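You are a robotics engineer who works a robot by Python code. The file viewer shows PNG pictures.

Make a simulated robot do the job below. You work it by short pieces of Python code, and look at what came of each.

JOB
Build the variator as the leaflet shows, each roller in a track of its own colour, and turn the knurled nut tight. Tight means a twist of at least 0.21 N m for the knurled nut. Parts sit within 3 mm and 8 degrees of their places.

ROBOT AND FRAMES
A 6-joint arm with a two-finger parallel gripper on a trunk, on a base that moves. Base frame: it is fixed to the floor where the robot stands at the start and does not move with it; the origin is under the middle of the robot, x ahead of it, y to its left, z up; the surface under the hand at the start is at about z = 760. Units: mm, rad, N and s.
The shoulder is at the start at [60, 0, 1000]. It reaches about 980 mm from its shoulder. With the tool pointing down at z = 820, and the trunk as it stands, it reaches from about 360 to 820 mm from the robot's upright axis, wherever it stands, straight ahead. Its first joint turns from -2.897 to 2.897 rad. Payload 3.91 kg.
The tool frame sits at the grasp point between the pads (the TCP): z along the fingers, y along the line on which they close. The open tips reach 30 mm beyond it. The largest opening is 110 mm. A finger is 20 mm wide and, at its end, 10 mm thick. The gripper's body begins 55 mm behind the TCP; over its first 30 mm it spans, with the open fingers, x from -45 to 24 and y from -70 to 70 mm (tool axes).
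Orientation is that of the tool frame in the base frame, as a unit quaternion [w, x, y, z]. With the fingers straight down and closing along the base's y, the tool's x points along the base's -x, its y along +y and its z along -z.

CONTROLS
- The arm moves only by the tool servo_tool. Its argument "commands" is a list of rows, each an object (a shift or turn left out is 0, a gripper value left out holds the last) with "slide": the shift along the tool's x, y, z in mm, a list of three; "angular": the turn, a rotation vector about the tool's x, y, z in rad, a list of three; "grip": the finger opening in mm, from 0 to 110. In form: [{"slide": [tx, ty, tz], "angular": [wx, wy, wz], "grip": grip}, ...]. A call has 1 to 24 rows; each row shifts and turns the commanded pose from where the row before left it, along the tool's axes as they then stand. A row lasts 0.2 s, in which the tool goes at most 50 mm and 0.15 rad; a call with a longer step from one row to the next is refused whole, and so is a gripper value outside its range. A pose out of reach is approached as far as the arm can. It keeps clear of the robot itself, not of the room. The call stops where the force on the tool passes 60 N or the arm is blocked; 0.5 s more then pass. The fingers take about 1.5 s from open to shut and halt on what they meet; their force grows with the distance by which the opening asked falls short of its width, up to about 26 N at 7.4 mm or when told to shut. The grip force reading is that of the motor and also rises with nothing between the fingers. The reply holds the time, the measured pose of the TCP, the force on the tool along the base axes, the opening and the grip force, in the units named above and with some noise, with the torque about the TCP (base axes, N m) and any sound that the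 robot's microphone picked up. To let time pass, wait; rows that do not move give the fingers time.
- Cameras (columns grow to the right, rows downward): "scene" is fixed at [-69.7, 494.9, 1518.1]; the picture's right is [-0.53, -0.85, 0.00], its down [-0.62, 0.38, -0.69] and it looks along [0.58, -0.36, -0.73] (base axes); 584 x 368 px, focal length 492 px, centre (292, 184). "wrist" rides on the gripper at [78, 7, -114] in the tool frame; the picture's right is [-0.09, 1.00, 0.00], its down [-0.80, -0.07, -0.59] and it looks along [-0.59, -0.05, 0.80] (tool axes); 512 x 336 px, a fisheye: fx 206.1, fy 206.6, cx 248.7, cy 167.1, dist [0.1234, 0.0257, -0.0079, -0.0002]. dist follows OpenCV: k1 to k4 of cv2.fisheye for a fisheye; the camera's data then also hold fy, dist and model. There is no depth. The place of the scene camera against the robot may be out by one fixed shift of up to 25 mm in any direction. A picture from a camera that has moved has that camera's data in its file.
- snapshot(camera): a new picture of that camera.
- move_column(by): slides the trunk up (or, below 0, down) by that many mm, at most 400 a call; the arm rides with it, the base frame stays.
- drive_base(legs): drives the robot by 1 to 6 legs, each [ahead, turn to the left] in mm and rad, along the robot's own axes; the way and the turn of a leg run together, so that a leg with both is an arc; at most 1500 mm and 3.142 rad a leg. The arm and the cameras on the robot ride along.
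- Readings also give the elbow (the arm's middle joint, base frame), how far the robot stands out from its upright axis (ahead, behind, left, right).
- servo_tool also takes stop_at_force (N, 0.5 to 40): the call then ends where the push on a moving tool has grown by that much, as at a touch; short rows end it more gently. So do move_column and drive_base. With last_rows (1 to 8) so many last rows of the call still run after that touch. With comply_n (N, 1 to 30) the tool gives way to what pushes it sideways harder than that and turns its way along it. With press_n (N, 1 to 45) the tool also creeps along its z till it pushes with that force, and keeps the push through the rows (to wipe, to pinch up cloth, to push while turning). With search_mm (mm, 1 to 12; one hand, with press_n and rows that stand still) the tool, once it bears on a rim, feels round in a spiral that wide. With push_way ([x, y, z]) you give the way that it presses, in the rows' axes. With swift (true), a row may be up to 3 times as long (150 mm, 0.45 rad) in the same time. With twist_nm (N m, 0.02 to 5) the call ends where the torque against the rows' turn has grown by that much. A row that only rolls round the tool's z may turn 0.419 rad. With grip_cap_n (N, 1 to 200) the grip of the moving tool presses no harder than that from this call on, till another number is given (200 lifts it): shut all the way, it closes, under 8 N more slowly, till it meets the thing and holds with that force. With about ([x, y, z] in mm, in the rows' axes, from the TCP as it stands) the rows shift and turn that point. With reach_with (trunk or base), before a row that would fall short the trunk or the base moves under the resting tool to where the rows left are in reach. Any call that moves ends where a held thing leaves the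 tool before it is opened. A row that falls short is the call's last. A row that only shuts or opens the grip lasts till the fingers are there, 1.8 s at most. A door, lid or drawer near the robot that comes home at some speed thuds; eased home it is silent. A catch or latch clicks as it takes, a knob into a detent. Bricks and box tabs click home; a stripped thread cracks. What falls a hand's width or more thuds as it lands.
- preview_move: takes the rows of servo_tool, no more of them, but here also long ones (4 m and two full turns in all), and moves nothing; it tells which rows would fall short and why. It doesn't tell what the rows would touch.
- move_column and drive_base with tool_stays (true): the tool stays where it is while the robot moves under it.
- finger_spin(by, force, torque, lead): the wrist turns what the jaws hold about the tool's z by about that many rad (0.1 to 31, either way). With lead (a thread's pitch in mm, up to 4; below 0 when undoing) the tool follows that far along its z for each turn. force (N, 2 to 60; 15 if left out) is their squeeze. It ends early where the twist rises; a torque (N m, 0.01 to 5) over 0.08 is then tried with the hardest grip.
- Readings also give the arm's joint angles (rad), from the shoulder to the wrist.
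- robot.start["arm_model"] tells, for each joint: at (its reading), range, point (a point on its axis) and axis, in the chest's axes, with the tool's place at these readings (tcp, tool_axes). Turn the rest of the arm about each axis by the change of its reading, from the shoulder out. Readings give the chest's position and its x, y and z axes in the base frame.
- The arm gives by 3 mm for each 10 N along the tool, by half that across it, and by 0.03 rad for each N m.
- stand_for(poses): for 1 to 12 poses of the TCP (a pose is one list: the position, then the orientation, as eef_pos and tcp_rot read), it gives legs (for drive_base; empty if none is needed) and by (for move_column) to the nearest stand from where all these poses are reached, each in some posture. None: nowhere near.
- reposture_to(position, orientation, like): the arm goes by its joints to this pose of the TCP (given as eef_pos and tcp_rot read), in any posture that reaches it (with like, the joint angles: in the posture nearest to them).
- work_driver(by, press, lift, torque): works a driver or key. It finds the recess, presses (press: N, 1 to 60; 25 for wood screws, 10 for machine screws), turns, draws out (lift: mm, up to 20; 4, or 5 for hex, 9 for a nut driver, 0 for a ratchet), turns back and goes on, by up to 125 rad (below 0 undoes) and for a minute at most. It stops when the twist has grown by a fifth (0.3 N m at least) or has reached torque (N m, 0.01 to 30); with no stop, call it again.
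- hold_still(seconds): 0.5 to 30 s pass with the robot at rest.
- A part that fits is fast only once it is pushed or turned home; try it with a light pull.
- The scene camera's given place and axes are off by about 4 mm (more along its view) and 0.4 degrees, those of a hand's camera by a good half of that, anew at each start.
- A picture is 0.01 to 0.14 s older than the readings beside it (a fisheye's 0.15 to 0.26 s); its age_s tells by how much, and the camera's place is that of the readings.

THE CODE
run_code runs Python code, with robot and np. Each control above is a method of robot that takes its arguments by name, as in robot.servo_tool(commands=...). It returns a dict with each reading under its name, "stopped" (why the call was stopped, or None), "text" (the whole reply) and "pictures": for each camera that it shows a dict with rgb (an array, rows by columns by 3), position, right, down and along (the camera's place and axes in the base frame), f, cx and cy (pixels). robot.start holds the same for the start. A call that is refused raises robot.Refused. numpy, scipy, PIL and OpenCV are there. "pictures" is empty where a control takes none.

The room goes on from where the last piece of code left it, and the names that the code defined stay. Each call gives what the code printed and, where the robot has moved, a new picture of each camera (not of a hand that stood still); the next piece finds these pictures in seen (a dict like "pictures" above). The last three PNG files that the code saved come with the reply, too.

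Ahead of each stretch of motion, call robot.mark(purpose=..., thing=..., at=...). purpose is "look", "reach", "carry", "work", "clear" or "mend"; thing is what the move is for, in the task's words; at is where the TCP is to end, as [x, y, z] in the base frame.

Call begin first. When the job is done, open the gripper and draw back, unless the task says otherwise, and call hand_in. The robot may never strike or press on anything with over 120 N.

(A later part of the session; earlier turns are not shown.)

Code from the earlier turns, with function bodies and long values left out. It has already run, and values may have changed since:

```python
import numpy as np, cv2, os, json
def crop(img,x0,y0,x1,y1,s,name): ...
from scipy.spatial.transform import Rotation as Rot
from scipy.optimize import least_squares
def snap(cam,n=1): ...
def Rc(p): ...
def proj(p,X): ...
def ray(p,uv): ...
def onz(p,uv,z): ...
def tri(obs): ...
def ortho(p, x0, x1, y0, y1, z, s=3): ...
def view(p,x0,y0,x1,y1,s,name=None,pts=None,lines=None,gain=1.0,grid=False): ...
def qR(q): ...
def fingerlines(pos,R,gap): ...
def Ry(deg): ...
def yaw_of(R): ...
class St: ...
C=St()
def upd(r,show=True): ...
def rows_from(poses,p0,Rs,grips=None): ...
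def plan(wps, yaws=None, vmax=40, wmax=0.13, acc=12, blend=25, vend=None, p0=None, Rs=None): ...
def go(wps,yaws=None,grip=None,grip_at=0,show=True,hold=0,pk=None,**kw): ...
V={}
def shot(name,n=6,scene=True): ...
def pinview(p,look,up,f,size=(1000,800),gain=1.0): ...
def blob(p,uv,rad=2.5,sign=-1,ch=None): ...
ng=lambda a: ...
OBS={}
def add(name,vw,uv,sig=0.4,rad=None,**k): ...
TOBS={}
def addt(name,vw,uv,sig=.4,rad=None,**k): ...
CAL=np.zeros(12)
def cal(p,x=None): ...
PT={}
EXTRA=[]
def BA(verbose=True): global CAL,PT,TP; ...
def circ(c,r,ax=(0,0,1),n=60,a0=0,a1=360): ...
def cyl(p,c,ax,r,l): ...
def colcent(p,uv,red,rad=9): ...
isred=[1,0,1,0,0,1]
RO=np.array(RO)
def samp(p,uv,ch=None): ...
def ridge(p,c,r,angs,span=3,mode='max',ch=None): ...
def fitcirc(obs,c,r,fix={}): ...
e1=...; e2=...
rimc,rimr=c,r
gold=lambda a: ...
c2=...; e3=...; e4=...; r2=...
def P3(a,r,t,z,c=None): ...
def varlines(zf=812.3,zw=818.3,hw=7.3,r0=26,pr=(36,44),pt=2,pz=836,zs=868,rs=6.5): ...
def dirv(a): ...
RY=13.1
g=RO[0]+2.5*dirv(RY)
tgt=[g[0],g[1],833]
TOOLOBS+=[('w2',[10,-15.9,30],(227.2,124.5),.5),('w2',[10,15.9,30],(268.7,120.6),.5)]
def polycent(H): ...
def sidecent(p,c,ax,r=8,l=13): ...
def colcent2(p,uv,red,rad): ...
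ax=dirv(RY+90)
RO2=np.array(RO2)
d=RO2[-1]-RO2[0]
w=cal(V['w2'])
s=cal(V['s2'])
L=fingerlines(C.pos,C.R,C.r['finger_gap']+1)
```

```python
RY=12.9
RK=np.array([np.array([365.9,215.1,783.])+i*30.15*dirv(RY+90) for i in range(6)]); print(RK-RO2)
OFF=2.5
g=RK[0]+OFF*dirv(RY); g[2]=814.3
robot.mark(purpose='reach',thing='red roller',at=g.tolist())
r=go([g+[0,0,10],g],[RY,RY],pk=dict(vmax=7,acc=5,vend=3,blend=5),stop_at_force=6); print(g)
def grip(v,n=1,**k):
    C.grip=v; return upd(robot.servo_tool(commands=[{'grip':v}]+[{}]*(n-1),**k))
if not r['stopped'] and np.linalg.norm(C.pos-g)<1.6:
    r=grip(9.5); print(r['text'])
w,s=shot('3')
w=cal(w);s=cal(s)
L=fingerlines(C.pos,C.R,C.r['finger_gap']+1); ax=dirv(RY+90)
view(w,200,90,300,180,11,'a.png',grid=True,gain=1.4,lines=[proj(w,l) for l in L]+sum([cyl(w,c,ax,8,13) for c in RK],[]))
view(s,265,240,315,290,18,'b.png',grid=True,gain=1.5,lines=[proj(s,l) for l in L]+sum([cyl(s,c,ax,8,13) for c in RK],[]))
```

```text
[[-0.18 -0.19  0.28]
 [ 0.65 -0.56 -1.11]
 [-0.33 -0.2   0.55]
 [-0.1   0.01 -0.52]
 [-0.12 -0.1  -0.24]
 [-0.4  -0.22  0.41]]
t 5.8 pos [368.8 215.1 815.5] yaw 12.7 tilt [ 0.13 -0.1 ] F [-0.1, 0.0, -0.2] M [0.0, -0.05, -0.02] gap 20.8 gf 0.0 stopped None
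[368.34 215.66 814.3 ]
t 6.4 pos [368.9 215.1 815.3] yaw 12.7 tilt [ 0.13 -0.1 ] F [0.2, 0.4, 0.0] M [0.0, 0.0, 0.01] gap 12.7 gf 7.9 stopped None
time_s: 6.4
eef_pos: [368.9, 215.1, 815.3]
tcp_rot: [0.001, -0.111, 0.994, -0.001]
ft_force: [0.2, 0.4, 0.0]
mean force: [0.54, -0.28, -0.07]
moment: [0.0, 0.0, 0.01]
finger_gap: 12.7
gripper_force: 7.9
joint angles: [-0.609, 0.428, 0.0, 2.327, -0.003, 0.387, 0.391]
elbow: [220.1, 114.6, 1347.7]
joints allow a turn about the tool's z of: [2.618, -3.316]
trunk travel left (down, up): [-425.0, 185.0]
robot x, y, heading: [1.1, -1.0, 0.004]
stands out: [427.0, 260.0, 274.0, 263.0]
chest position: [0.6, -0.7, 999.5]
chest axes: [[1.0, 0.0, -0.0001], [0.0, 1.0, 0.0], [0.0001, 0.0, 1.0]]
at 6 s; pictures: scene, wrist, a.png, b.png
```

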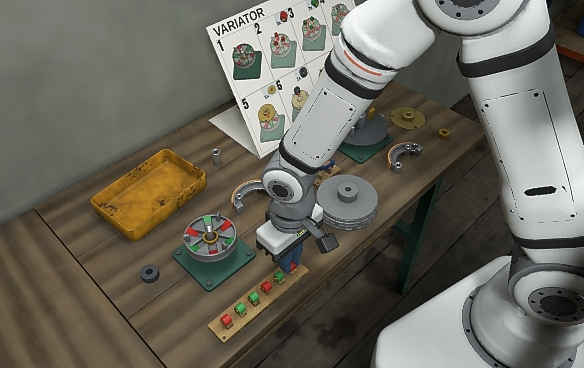

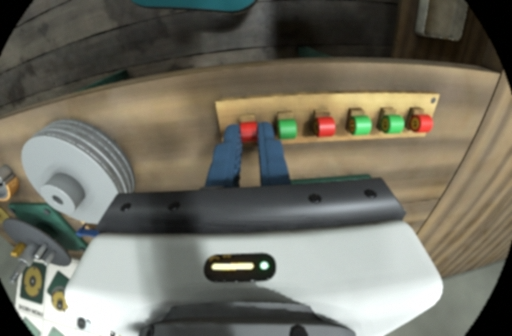

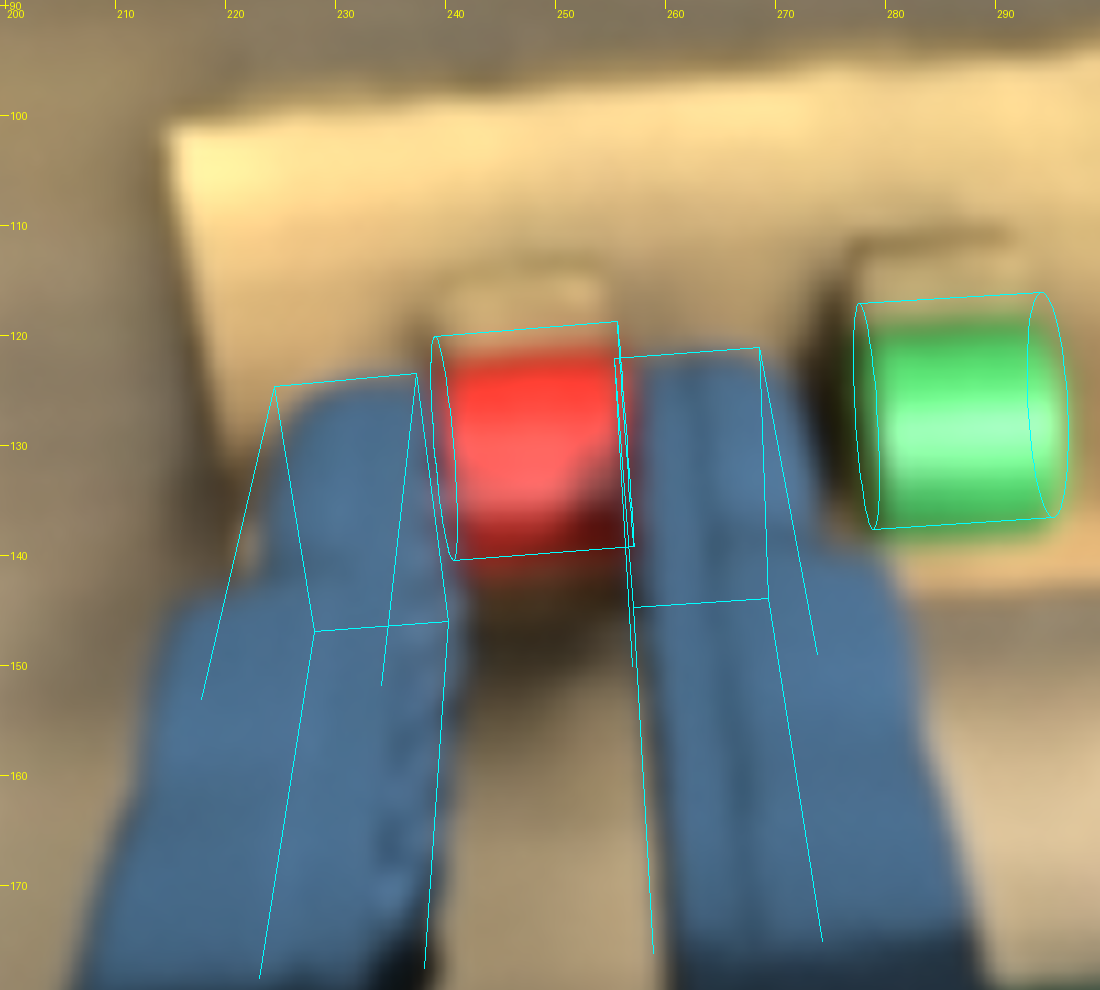

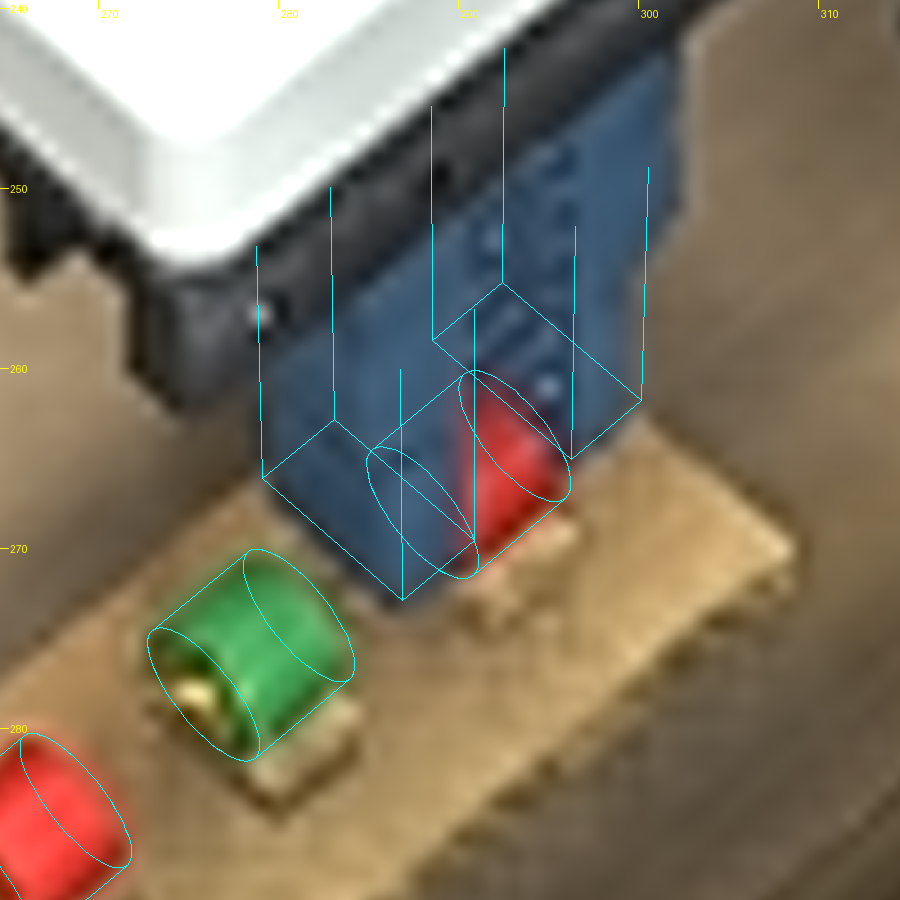

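```python
s=cal(V['s0']);w=cal(V['w1'])
x,sd=fitcirc([(s,e1),(w,e2)],rimc,rimr);print(x,sd)
x2,sd=fitcirc([(s,e3),(w,e4)],c2,r2);print(x2,sd)
VC=(x[:2]+x2[:2])/2
t=P3(164,21,0,872)
robot.mark(purpose='carry',thing='red roller',at=P3(164,21,0,853).tolist())
p=C.pos.copy()
r=go([[p[0],p[1],885],[t[0]-4,t[1]-3,905],t],[RY,-16,-16],pk=dict(vmax=30,acc=9,vend=6,blend=[45,25]))
print(t)
w,s=shot('4')
w=cal(w);s=cal(s)
L=fingerlines(C.pos,C.R,C.r['finger_gap']+1); LV=varlines(zf=813,zw=819.5,pr=(37,46),pz=837,zs=860,rs=6)
view(w,180,70,320,200,9,'a.png',grid=True,gain=1.1,lines=[proj(w,l) for l in LV])
view(w,180,70,320,200,9,'b.png',grid=True,gain=1.1)
view(s,175,195,245,268,15,'c.png',grid=True,gain=1.4,lines=[proj(s,l) for l in L])
```

```text
[474.76 318.34 826.71  45.32] 0.586893394582838
[475.26 318.18 821.11  12.4 ] 0.2785303792418801
t 9.1 pos [455.3 324.7 870.7] yaw -15.7 tilt [0.02 0.11] F [0.0, 0.4, -0.5] M [0.03, -0.04, 0.0] gap 12.6 gf 8.7 stopped None
[454.82 324.05 872.  ]
at 9 s; pictures: scene, wrist, a.png, b.png, c.png
```

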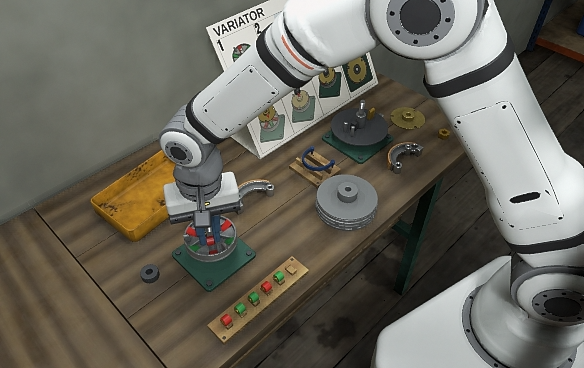

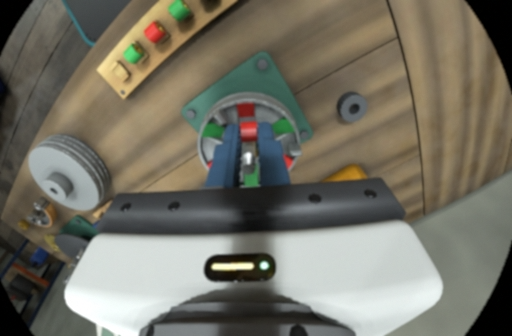

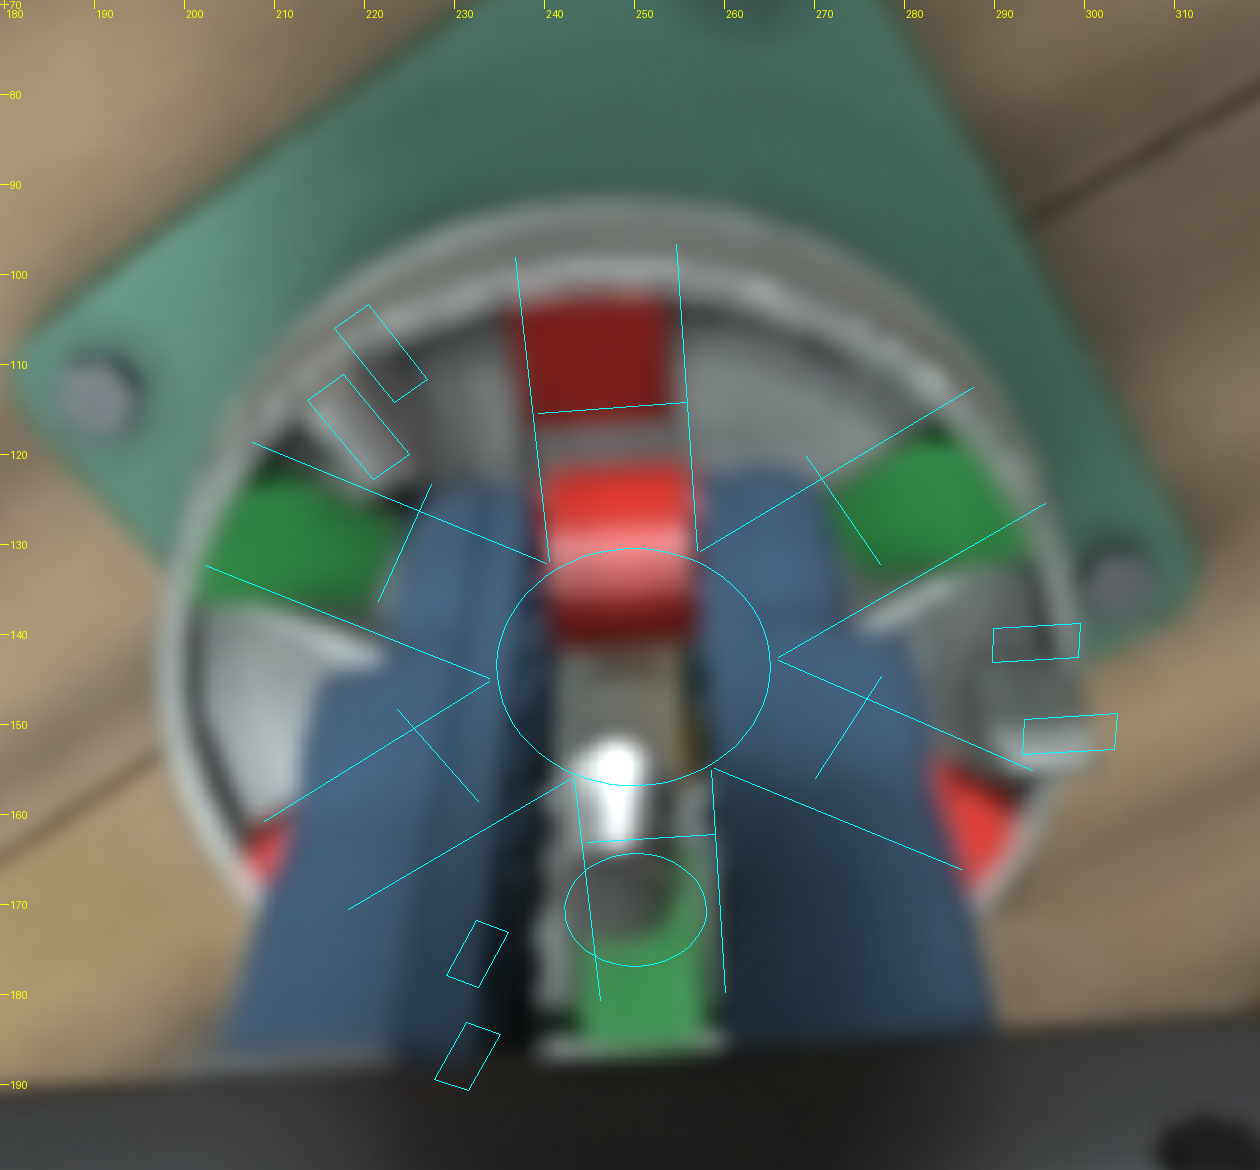

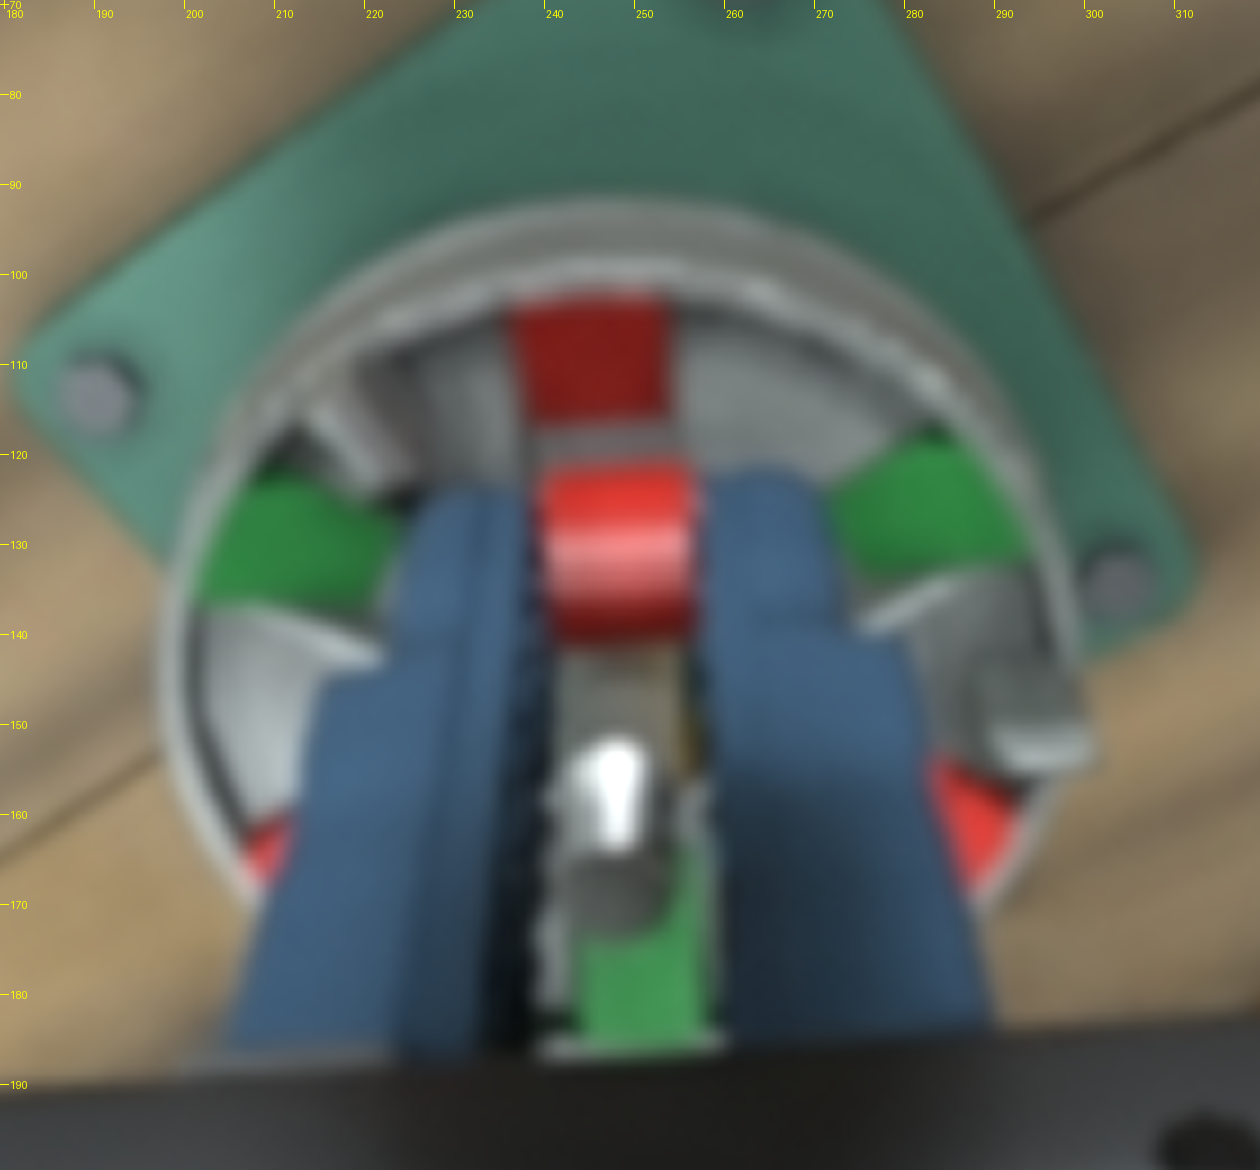

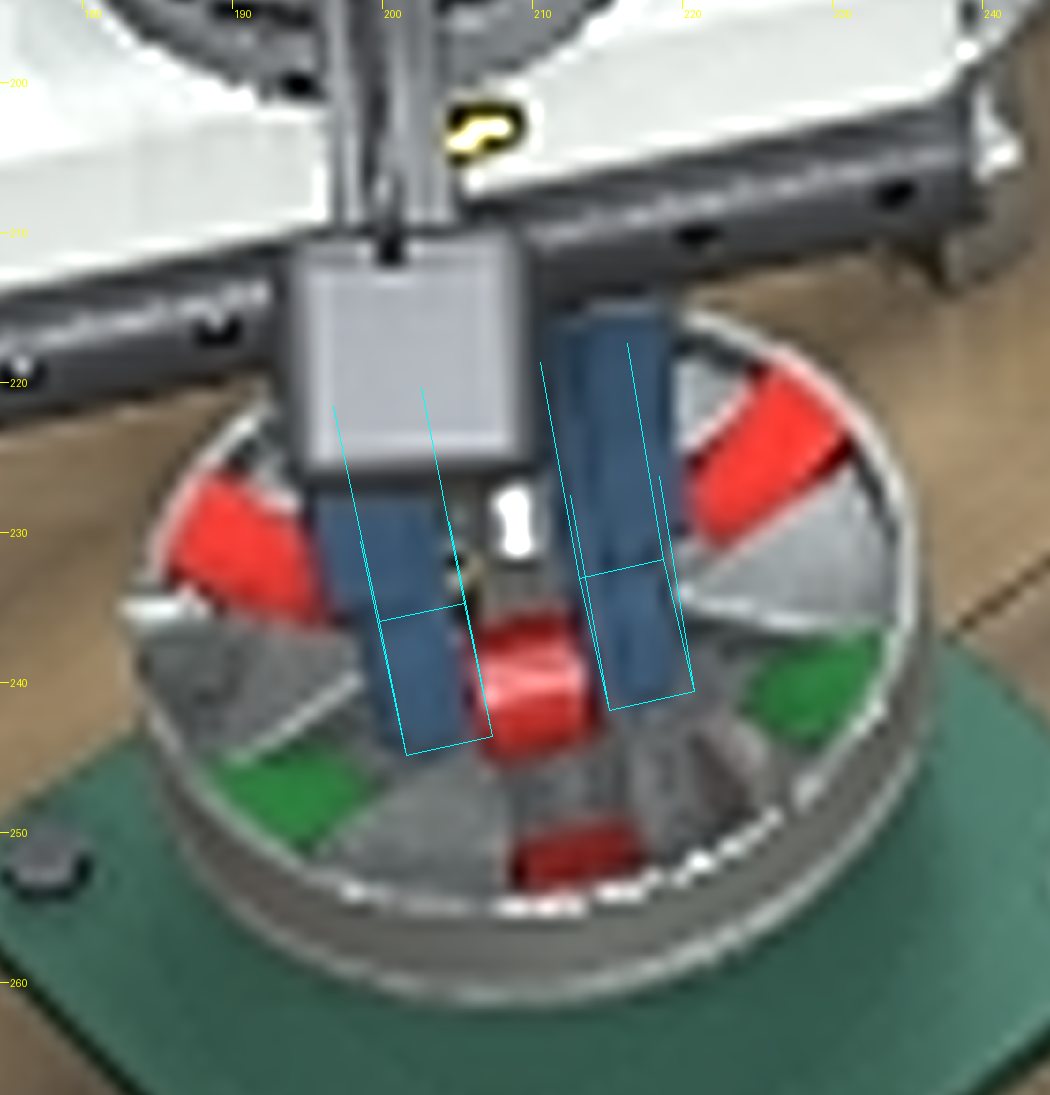

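```python
HO={}   # per-stop offset of the real hand from its reading
def cal(p,x=None,ho=None):
    x=CAL if x is None else x; q=dict(p); M=Rc(p)
    if p.get('model')=='fisheye':
        tR=p['tR']; q['position']=p['position']+tR@x[6:9]+(0 if ho is None else ho); M=M@Rot.from_rotvec(tR@x[9:12]).as_matrix().T
    else:
        q['position']=p['position']+x[0:3]; M=M@Rot.from_rotvec(x[3:6]).as_matrix().T
    q['right'],q['down'],q['along']=M; return q
def cv(name): return cal(V[name],ho=HO.get(name[1:]))
RIM={}
def BA(verbose=True):
    global CAL,PT,VAR
    names=[k for k in OBS if len(OBS[k])>1]
    used=sorted({a for k in names for a in OBS[k]}|{t[0] for t in TOOLOBS}|{a for k in TOBS for a in TOBS[k]}|set(RIM)); ids=sorted({a[1:] for a in used})
    X0=[PT[k] if k in PT else tri([(cal(V[a]),b[0]) for a,b in OBS[k].items()])[0] for k in names]
    n0=20+3*len(ids)
    x0=np.r_[CAL,[24,-65,46,25],[475,318.3,826.7,45.3],np.zeros(3*len(ids)),np.ravel(X0)]
    def res(x,det=False):
        ho={k:x[20+3*i:23+3*i] for i,k in enumerate(ids)}
        cs={a:cal(V[a],x,ho[a[1:]]) for a in used}; out=[];D=[]; P={k:x[n0+3*i:n0+3+3*i] for i,k in enumerate(names)}
        for k in names:
            for a,(uv,sg) in OBS[k].items():
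                e=proj(cs[a],P[k])[0]-uv; out+=list(e/sg); D.append((k,a,e))
        for a,t,uv,sg in TOOLOBS:
            e=proj(cs[a],V[a]['tp']+ho[a[1:]]+V[a]['tR']@np.array(t,float))[0]-uv; out+=list(e/sg); D.append(('tool',a,e))
        tp={'A':[x[12],x[14],x[13]],'B':[x[12],x[15],x[13]],'C':[x[12],-x[15],x[13]],'D':[x[12],-x[14],x[13]]}
        for k in TOBS:
            for a,(uv,sg) in TOBS[k].items():
                e=proj(cs[a],V[a]['tp']+ho[a[1:]]+V[a]['tR']@np.array(tp[k]))[0]-uv; out+=list(e/sg); D.append((k,a,e))
        for a,(uv,sg) in RIM.items(): out+=list((np.linalg.norm(onz(cs[a],uv,x[18])[:,:2]-x[16:18],axis=1)-x[19])/sg)
        for f in EXTRA: out+=list(f(x,cs,P))
        out+=list(x[0:3]/15)+list(x[3:6]/0.005)+list(x[6:9]/2)+list(x[9:12]/0.003)+list(x[20:n0]/.8)
        return D if det else np.array(out)
    so=least_squares(res,x0,loss='soft_l1',x_scale=np.r_[[1]*3,[.002]*3,[1]*3,[.002]*3,np.ones(len(x0)-12)])
    CAL=so.x[:12].copy(); PT={k:so.x[n0+3*i:n0+3+3*i] for i,k in enumerate(names)}; VAR=so.x[16:20]
    for i,k in enumerate(ids): HO[k]=so.x[20+3*i:23+3*i]
    sd=np.sqrt(np.diag(np.linalg.inv(so.jac.T@so.jac)))
    print('cost',so.cost,'scene',CAL[:3],np.degrees(CAL[3:6]),'wrist',CAL[6:9],np.degrees(CAL[9:12]),'bar',so.x[12:16]); print('sd',sd[:3],np.degrees(sd[3:6]),sd[6:9],np.degrees(sd[9:12]))
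    print('VAR',VAR,sd[16:20]); print('HO',HO)
    if verbose:
        for i,k in enumerate(names): print(k,PT[k],sd[n0+3*i:n0+3+3*i])
        for k,a,e in res(so.x,True):
            if np.abs(e).max()>.6: print('  res',k,a,e)
add('rs1','w3',(433.3,100.3),.3,2.8)
add('bC','w4',(190.5,113.6),.4);add('bA','w4',(303.7,133.6),.5);add('bA','s0',(177.4,251.7),.4)
grey=lambda a:a[...,0]-a[...,1]*.6
add('bB','w4',(261.8,63.3),.4,6,sign=1,ch=grey);add('nut','w4',(355.3,108.5),.4,5);add('rs2','w4',(123.5,95.3),.3,2.5);add('drum','w4',(55,188.5),.5,5)
for n,uv in zip('ABCD',[(176,219.3),(188.9,216.5),(220.9,210.2),(234.2,207.3)]): addt(n,'s4',uv,.4)
addt('A','s3',(279,257),.6);addt('B','s3',(288.6,249.3),.6)
TOOLOBS+=[('s3',[10,16.8,30],(286.5,273.9),.7)]
w=cal(V['w4'],ho=np.array([0,1.2,0]))
e5=ridge(w,[*VC,826.7],45.3,list(range(95,150,5))+list(range(140,185,5))+list(range(225,300,5))+list(range(45,60,5)),2.5)
RIM={'s0':(e1,1.),'w1':(e2,1.2),'w4':(e5,.6)}
EXTRA[:]=[lambda x,cs,P:[(P['rs1'][2]-P['rs2'][2])/.3,(P['bB'][2]-P['bC'][2])/.3,(P['bA'][2]-P['bC'][2])/.3,(P['bb1'][2]-P['bC'][2])/1.]]
BA()
print((PT['bA']+PT['bC'])/2)
VC=VAR[:2].copy(); w=cv('w4'); s=cv('s4')
red=lambda a:a[...,0]-a[...,1]
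ax=C.R[:,1]
ob=[(p,colcent2(p,uv,1,rad)) for p,uv,rad in((w,(248.2,131),13),(s,(209.8,240.3),6.5))]
print(ob[0][1],ob[1][1])
X,e=tri([(w,(248.2,131.3)),(s,(209.9,240.2))]); print(X,e,C.R.T@(X-C.pos-HO['4']))
LV=varlines(zf=813.3,zw=819.8,pr=(37,46),pz=837,zs=858,rs=5)
view(w,180,70,320,200,9,'a.png',grid=True,gain=1.1,lines=[proj(w,l) for l in LV]+[proj(w,circ(VAR[:3],VAR[3]))]+cyl(w,X,ax,8,13),pts=e5)
view(cv('s0'),175,203,245,268,15,'b.png',gain=1.3,lines=[proj(s,l) for l in LV]+[proj(s,circ(VAR[:3],VAR[3]))])
```

```text
moved rs2 w4 [123.5  95.3] [122.41  92.04]
moved drum w4 [ 55.  188.5] [ 53.14 190.14]
cost 42.774303187256926 scene [ 12.27 -11.37  10.95] [-0.43  0.31 -0.25] wrist [-3.11  1.3  -0.37] [ 0.38 -0.17  0.02] bar [ 22.91 -64.03  46.24  25.39]
sd [2.61 2.18 2.51] [0.13 0.17 0.14] [0.71 0.28 0.99] [0.11 0.14 0.12]
VAR [475.45 316.55 825.86  45.25] [0.83 0.7  1.21 0.19]
HO {'0': array([0.16, 0.64, 0.04]), '1': array([ 0.7 , -1.15,  0.1 ]), '2': array([ 0.09, -0.18, -0.21]), '3': array([-0.7 , -0.12, -0.25]), '4': array([-0.29,  0.6 ,  0.3 ])}
rs1 [313.36 375.8  769.6 ] [0.84 0.9  1.2 ]
rs2 [385.93 200.07 769.53] [0.8  0.8  1.22]
bB [419.96 351.83 770.16] [0.84 0.81 1.36]
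bC [440.74 260.43 770.11] [0.85 0.74 1.36]
nut [494.88 433.96 775.11] [1.18 1.15 1.84]
drum [442.5   33.56 814.98] [0.92 0.94 1.29]
srs [519.39  52.08 774.99] [5.79 4.89 8.31]
bb1 [538.43 -77.13 769.73] [1.61 1.74 1.66]
shoe [557.63 146.34 779.71] [1.52 1.04 2.17]
plate [ 598.71 -271.28  770.51] [4.06 4.86 5.69]
gnut [ 503.89 -299.27  770.  ] [2.66 4.06 4.53]
bush [699.04 200.31 793.53] [2.37 1.26 2.59]
ring [475.88 316.7  819.16] [1.52 0.99 2.13]
bA [510.78 372.81 770.11] [1.22 1.   1.39]
  res tool s0 [-0.77  0.58]
  res tool s0 [-0.72 -0.22]
  res tool s1 [ 0.75 -0.99]
  res tool s1 [ 0.23 -1.29]
  res A s1 [ 0.05 -0.89]
  res B s1 [-0.   -1.15]
[475.76 316.62 770.11]
[248.42 129.91] [209.97 240.39]
[452.52 325.49 839.86] [array([ 0.1, -0. ]), array([ 0.1, -0. ])] [ 2.45 -0.55 31.15]
at 9 s; pictures: a.png, b.png
```

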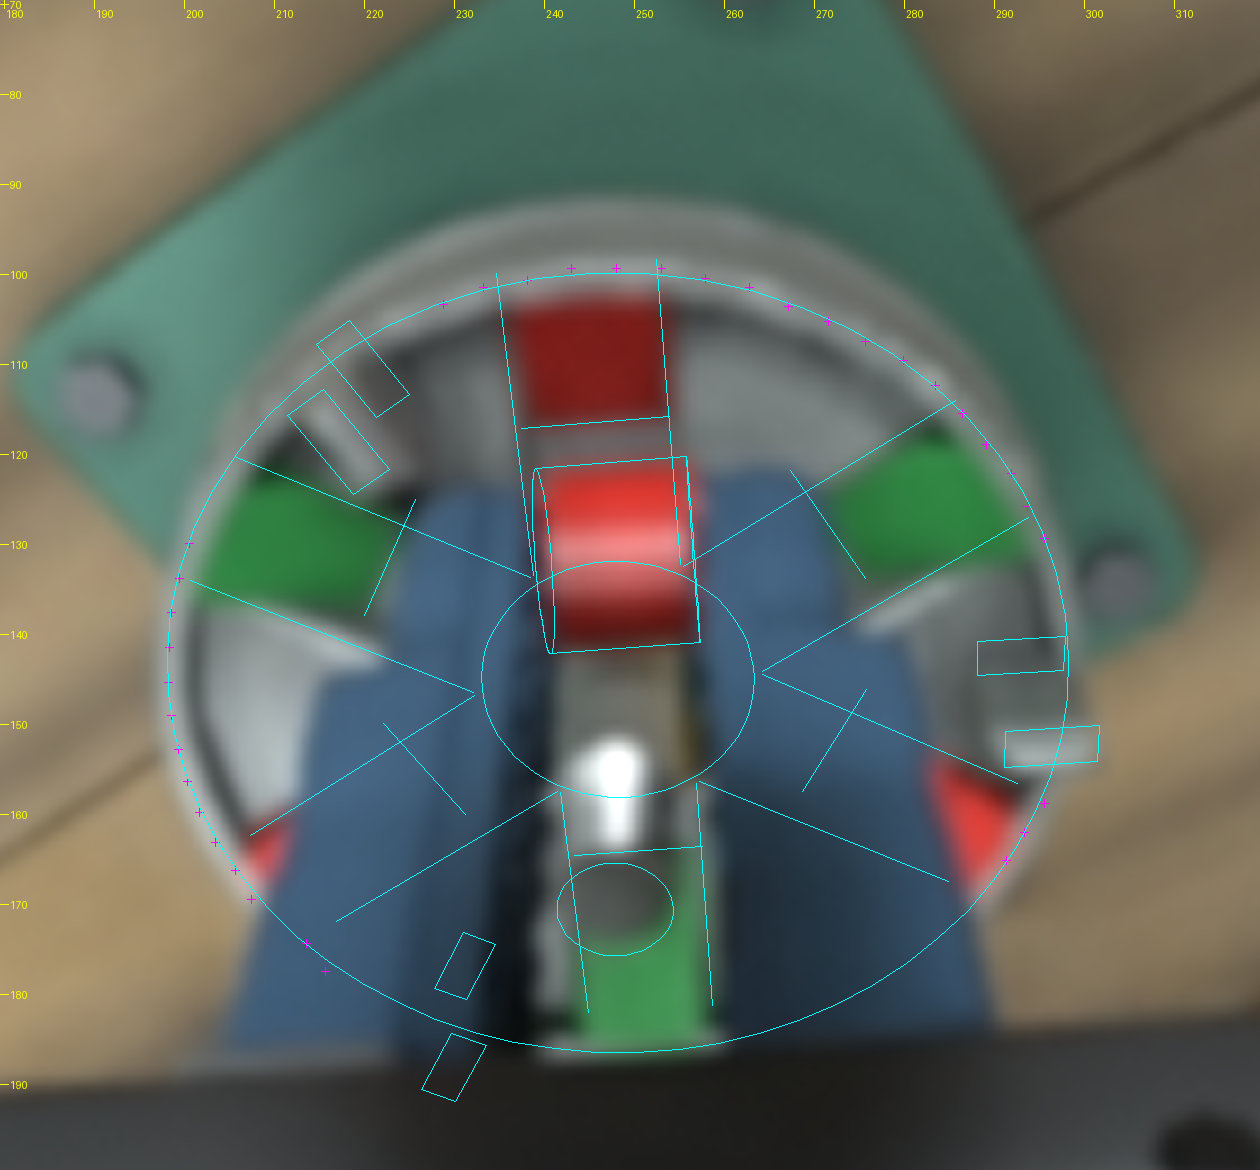

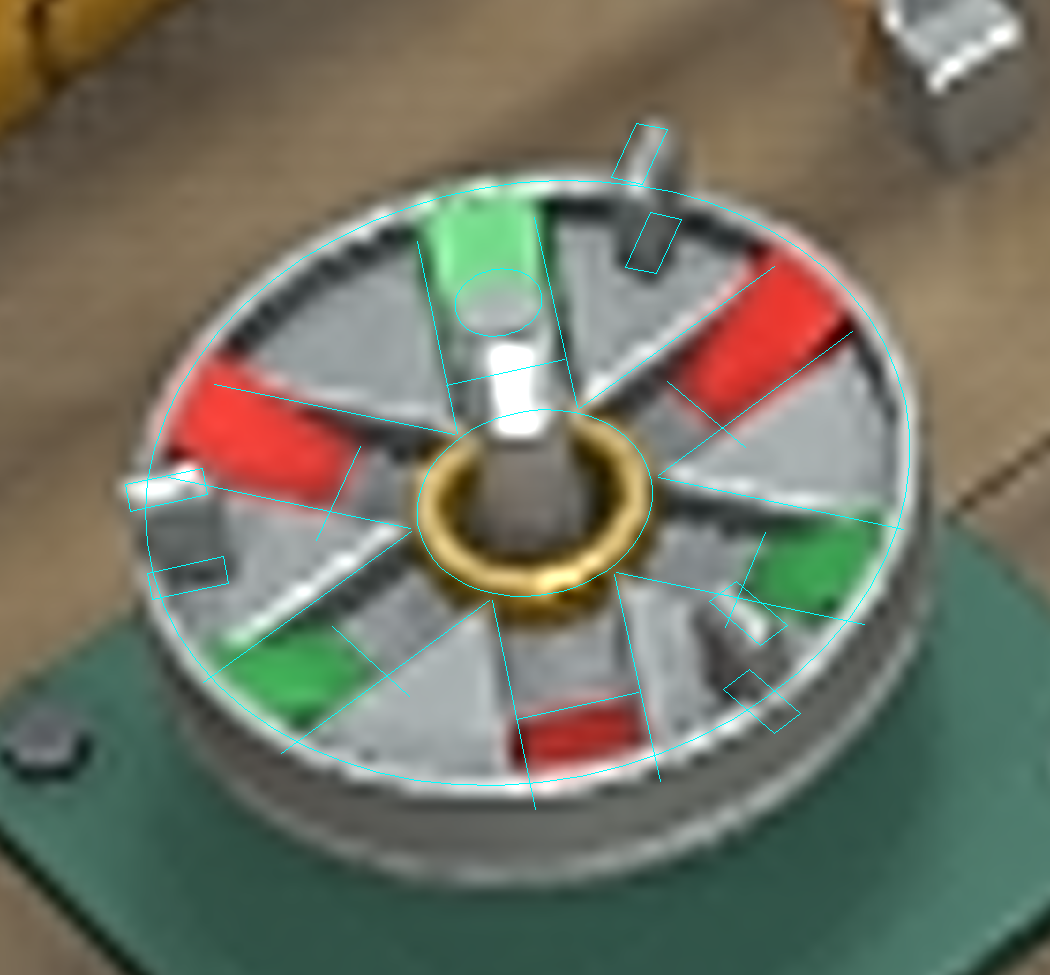

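```python
A0=-17.
tr=P3(163,23,0,829.5); t=C.pos+(tr-X); print(t)
robot.mark(purpose='carry',thing='red roller',at=(t-[0,0,9]).tolist())
r=go([t+[0,0,4],t],[-17,-17],pk=dict(vmax=5,acc=4,vend=2.5,blend=3),stop_at_force=3)
def locate(name,extra=None,verbose=True):
    # offset of the real hand from its reading, from the rim and the bolts in the wrist picture
    p=V['w'+name]; ho=np.zeros(3)
    for it in range(3):
        q=cal(p,ho=ho); angs=np.arange(0,360,4); uv=proj(q,[P3(a,VAR[3],0,VAR[2]) for a in angs])
        ok=[a for a,u in zip(angs,uv) if free(p,u) and abs((a-(A0-30)+60)%120-60)>13 and abs((a-A0+30)%60-30)>11]
        e=ridge(q,VAR[:3],VAR[3],ok,2.2)
        bs=[]
        for k in('bA','bB','bC','bD'):
            X=PT[k] if k in PT else PT['bA']+PT['bC']-PT['bB']; u=proj(q,X)[0]
            hit=onz(q,u,VAR[2])[0]; hit2=onz(q,u,810)[0]
            if free(p,u,7) and min(np.linalg.norm(hit[:2]-VAR[:2]),np.linalg.norm(hit2[:2]-VAR[:2]))>50:
                b=blob(p,u,6,sign=1,ch=grey)
                if np.linalg.norm(b-u)<3.5: bs.append((X,b))
        for k,rad in(('nut',5),('rs1',3),('rs2',3)):
            if k in SKIP: continue
            u=proj(q,PT[k])[0]
            if free(p,u,7):
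                b=blob(p,u,rad)
                if np.linalg.norm(b-u)<2.5: bs.append((PT[k],b))
        def res(h):
            q=cal(p,ho=h)
            return np.r_[(np.linalg.norm(onz(q,e,VAR[2])[:,:2]-VAR[:2],axis=1)-VAR[3])/.6,np.ravel([(proj(q,X)[0]-b)/.4 for X,b in bs]),h/[2,2,.7]]
        so=least_squares(res,ho,loss='soft_l1'); ho=so.x
    HO[name]=ho
    if verbose: print('hand offset',ho,'n',len(e),len(bs),'rms',np.std(so.fun))
    return ho,e
SKIP=set()
def free(p,u,m=3):
    if not(m<u[0]<512-m and m<u[1]<190-(u[0]-170)*.045-m): return False
    g=p['gap']/2
    for sg in(1,-1):
        pts=np.array([[x,sg*y,z] for x in(10,-10) for y,z in((g-7*(g<8),30),(g+10.5,30),(g+15.5,5),(g+17,-50),(g-7*(g<8),-50))],float)
        H=cv2.convexHull(proj(cal(p),p['tp']+pts@p['tR'].T).astype(np.float32))
        if cv2.pointPolygonTest(H,(float(u[0]),float(u[1])),True)>-m: return False
    return True
def polar(X,a):
    d=np.array(X)[:2]-VC; u=dirv(a)[:2]; return np.array([d@u,d@np.array([-u[1],u[0]]),X[2]])
INH=V['w4']['tR'].T@(X-V['w4']['tp']-HO['4'])
w,s=shot('5'); ho,e=locate('5'); locate('4')
X=C.pos+ho+C.R@INH; print('roller r,t,z',polar(X,163))
w=cv('w5');s=cv('s5');ax=C.R[:,1]
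LV=varlines(zf=812.8,zw=819.5,pr=(37,46),pz=836.5,zs=857,rs=5)
view(w,180,80,320,200,9,'a.png',grid=True,gain=1.1,lines=[proj(w,l) for l in LV]+cyl(w,X,ax,8,13),pts=e)
view(s,185,220,235,268,20,'b.png',grid=True,gain=1.6,lines=cyl(s,X,ax,8,13))
```

```text
[456.23 322.48 860.34]
t 10.4 pos [455.2 321.6 864.5] yaw -17.0 tilt [-0.1   0.13] F [0.3, 0.3, -0.5] M [-0.03, -0.01, 0.03] gap 12.6 gf 8.6 stopped stopped in row 3: the force on the tool changed by as much as was asked; the commanded pose now lies on the row's line, as far along as the tool got
time_s: 10.4
eef_pos: [455.2, 321.6, 864.5]
tcp_rot: [-0.001, 0.148, 0.989, 0.001]
ft_force: [0.3, 0.3, -0.5]
moment: [-0.03, -0.01, 0.03]
finger_gap: 12.6
gripper_force: 8.6
joint angles: [-0.682, 0.538, 0.0, 1.885, 0.003, 0.717, 0.976]
elbow: [242.6, 152.4, 1323.0]
joints allow a turn about the tool's z of: [1.92, -4.014]
trunk travel left (down, up): [-425.0, 185.0]
robot x, y, heading: [1.1, -1.0, 0.004]
stands out: [516.0, 260.0, 382.0, 263.0]
chest position: [0.6, -0.6, 999.5]
chest axes: [[1.0, 0.0, -0.0001], [0.0, 1.0, -0.0001], [0.0001, 0.0001, 1.0]]
stopped in row 3: the force on the tool changed by as much as was asked; the commanded pose now lies on the row's line, as far along as the tool got
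hand offset [-0.01 -0.22  0.51] n 20 4 rms 0.4855087904029184
hand offset [-0.28  0.54 -0.17] n 22 4 rms 0.5348100433610565
roller r,t,z [ 23.3    1.8  833.87]
at 10 s; pictures: scene, wrist, a.png, b.png
```

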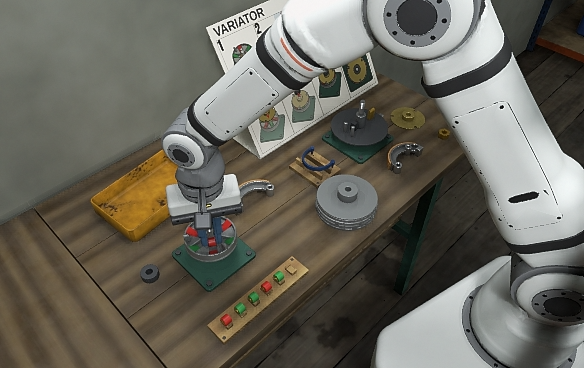

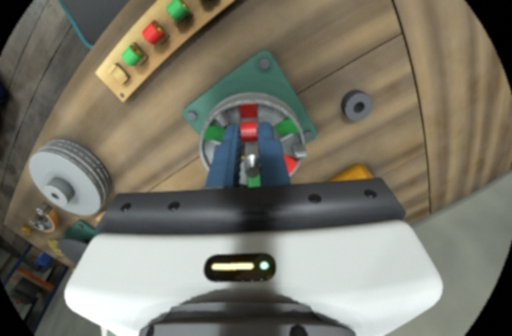

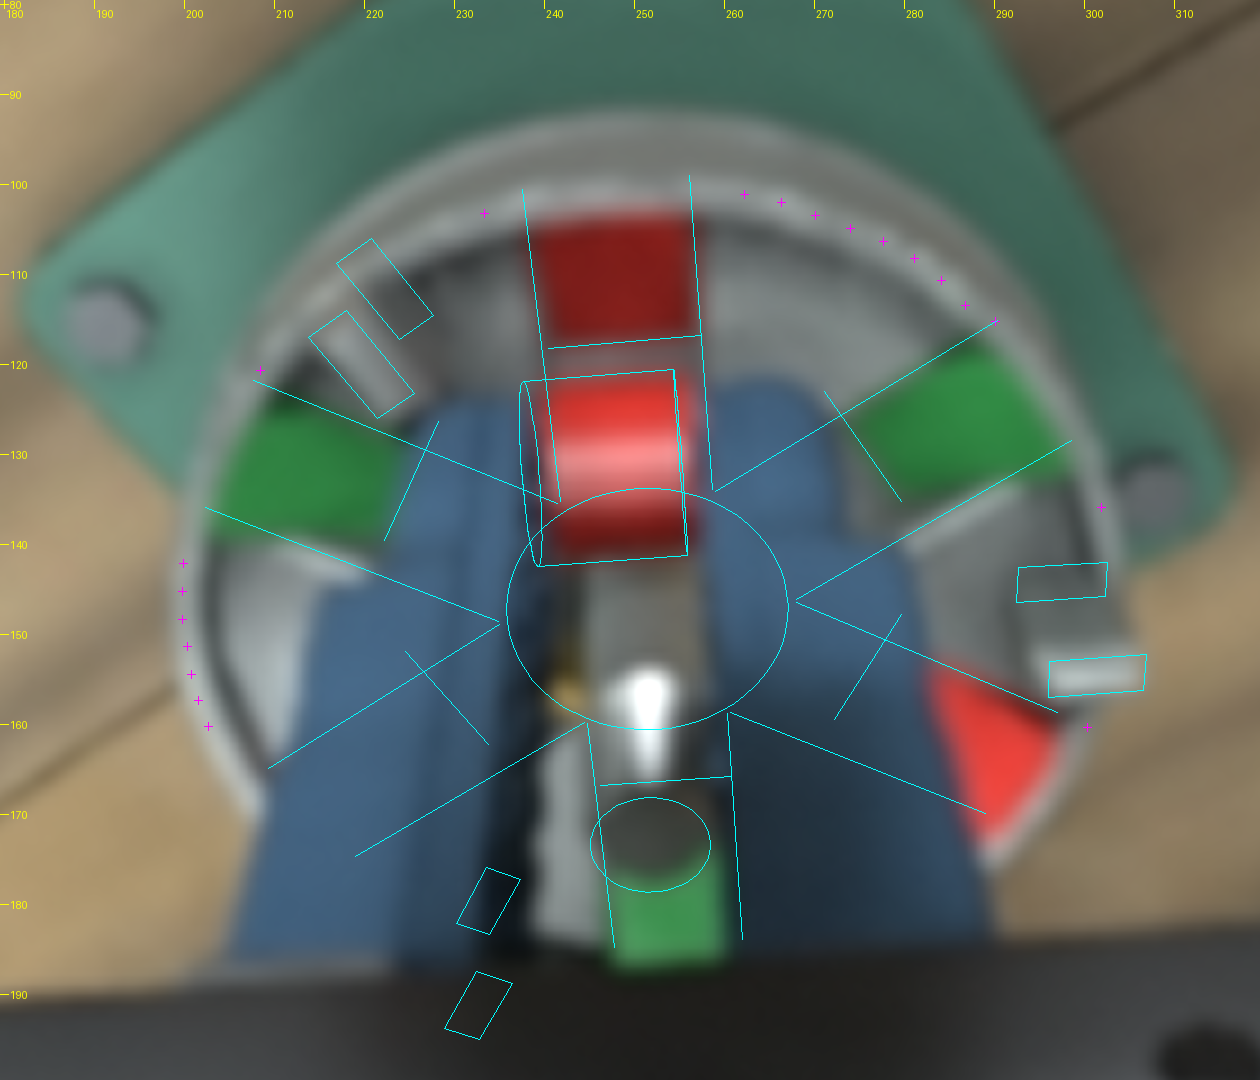

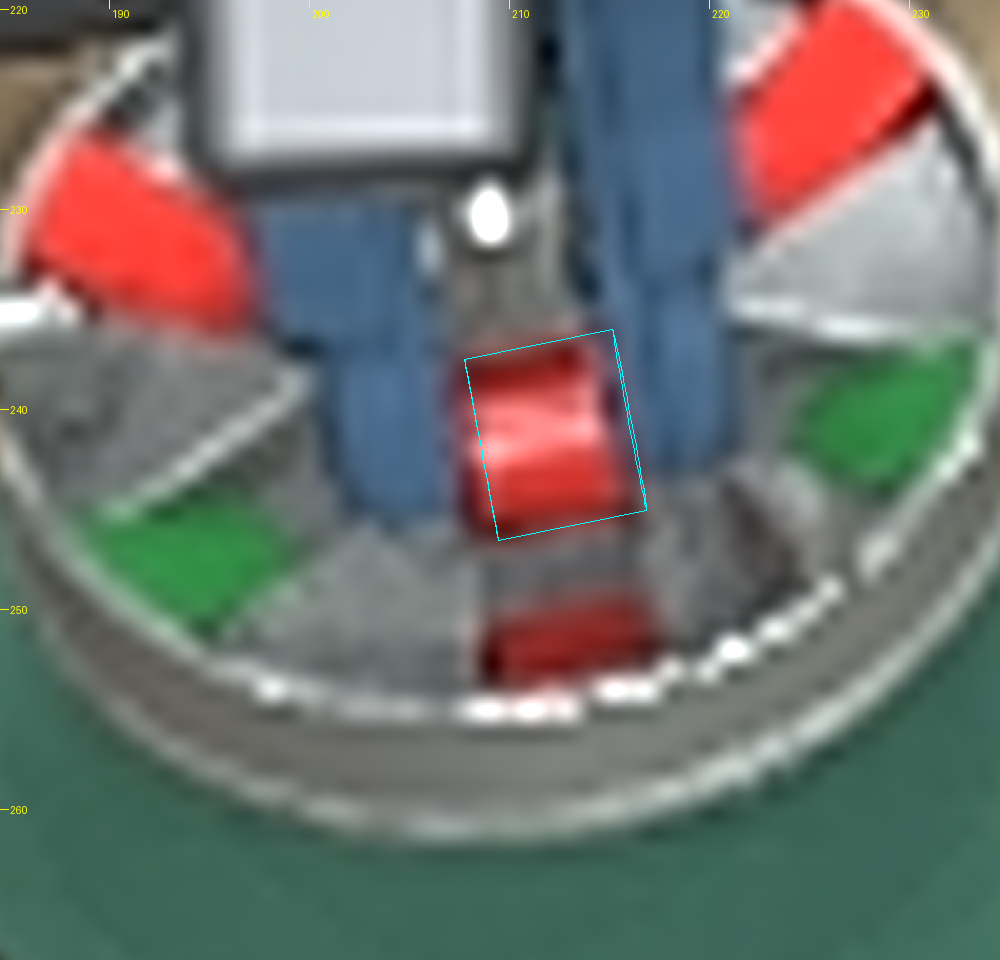

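```python
for k in V:
    if k[0]=='w':
        p=V[k]; print(k,p['tR'].T@(p['position']-p['tp']),np.degrees(Rot.from_matrix((Rc(V['w0'])@V['w0']['tR']).T@(Rc(p)@p['tR'])).as_rotvec()))
for i in range(5):
    q=robot.snapshot(camera='wrist')['pictures']['wrist']; print(q['position'],q['along'],q['right'])
print(V['w5']['position'])
w=cv('w5')
L=fingerlines(C.pos+HO['5'],C.R,13.6)
view(w,205,105,265,150,20,'a.png',grid=True,gain=1.5,lines=[proj(w,l) for l in L])
```

```text
w0 [  78.39    6.16 -113.5 ] [ 0.  0. -0.]
w1 [  79.13    7.7  -112.74] [ 0.06 -0.04  0.06]
w2 [  78.9     5.96 -114.69] [0.02 0.1  0.05]
w3 [  77.91    7.06 -113.25] [ 0.01 -0.07 -0.05]
w4 [  77.77    5.84 -112.97] [ 0.01 -0.15  0.  ]
w5 [  78.19    6.76 -112.51] [ 0.06 -0.01  0.05]
[382.6 350.7 977.2] [ 0.55 -0.22 -0.81] [0.38 0.93 0.  ]
[382.6 350.7 977.2] [ 0.55 -0.22 -0.81] [0.38 0.93 0.  ]
[382.6 350.7 977.2] [ 0.55 -0.22 -0.81] [0.38 0.93 0.  ]
[382.6 350.7 977.2] [ 0.55 -0.22 -0.81] [0.38 0.93 0.  ]
[382.6 350.7 977.2] [ 0.55 -0.22 -0.81] [0.38 0.93 0.  ]
[382.6 350.7 977.2]
at 10 s; pictures: a.png
```

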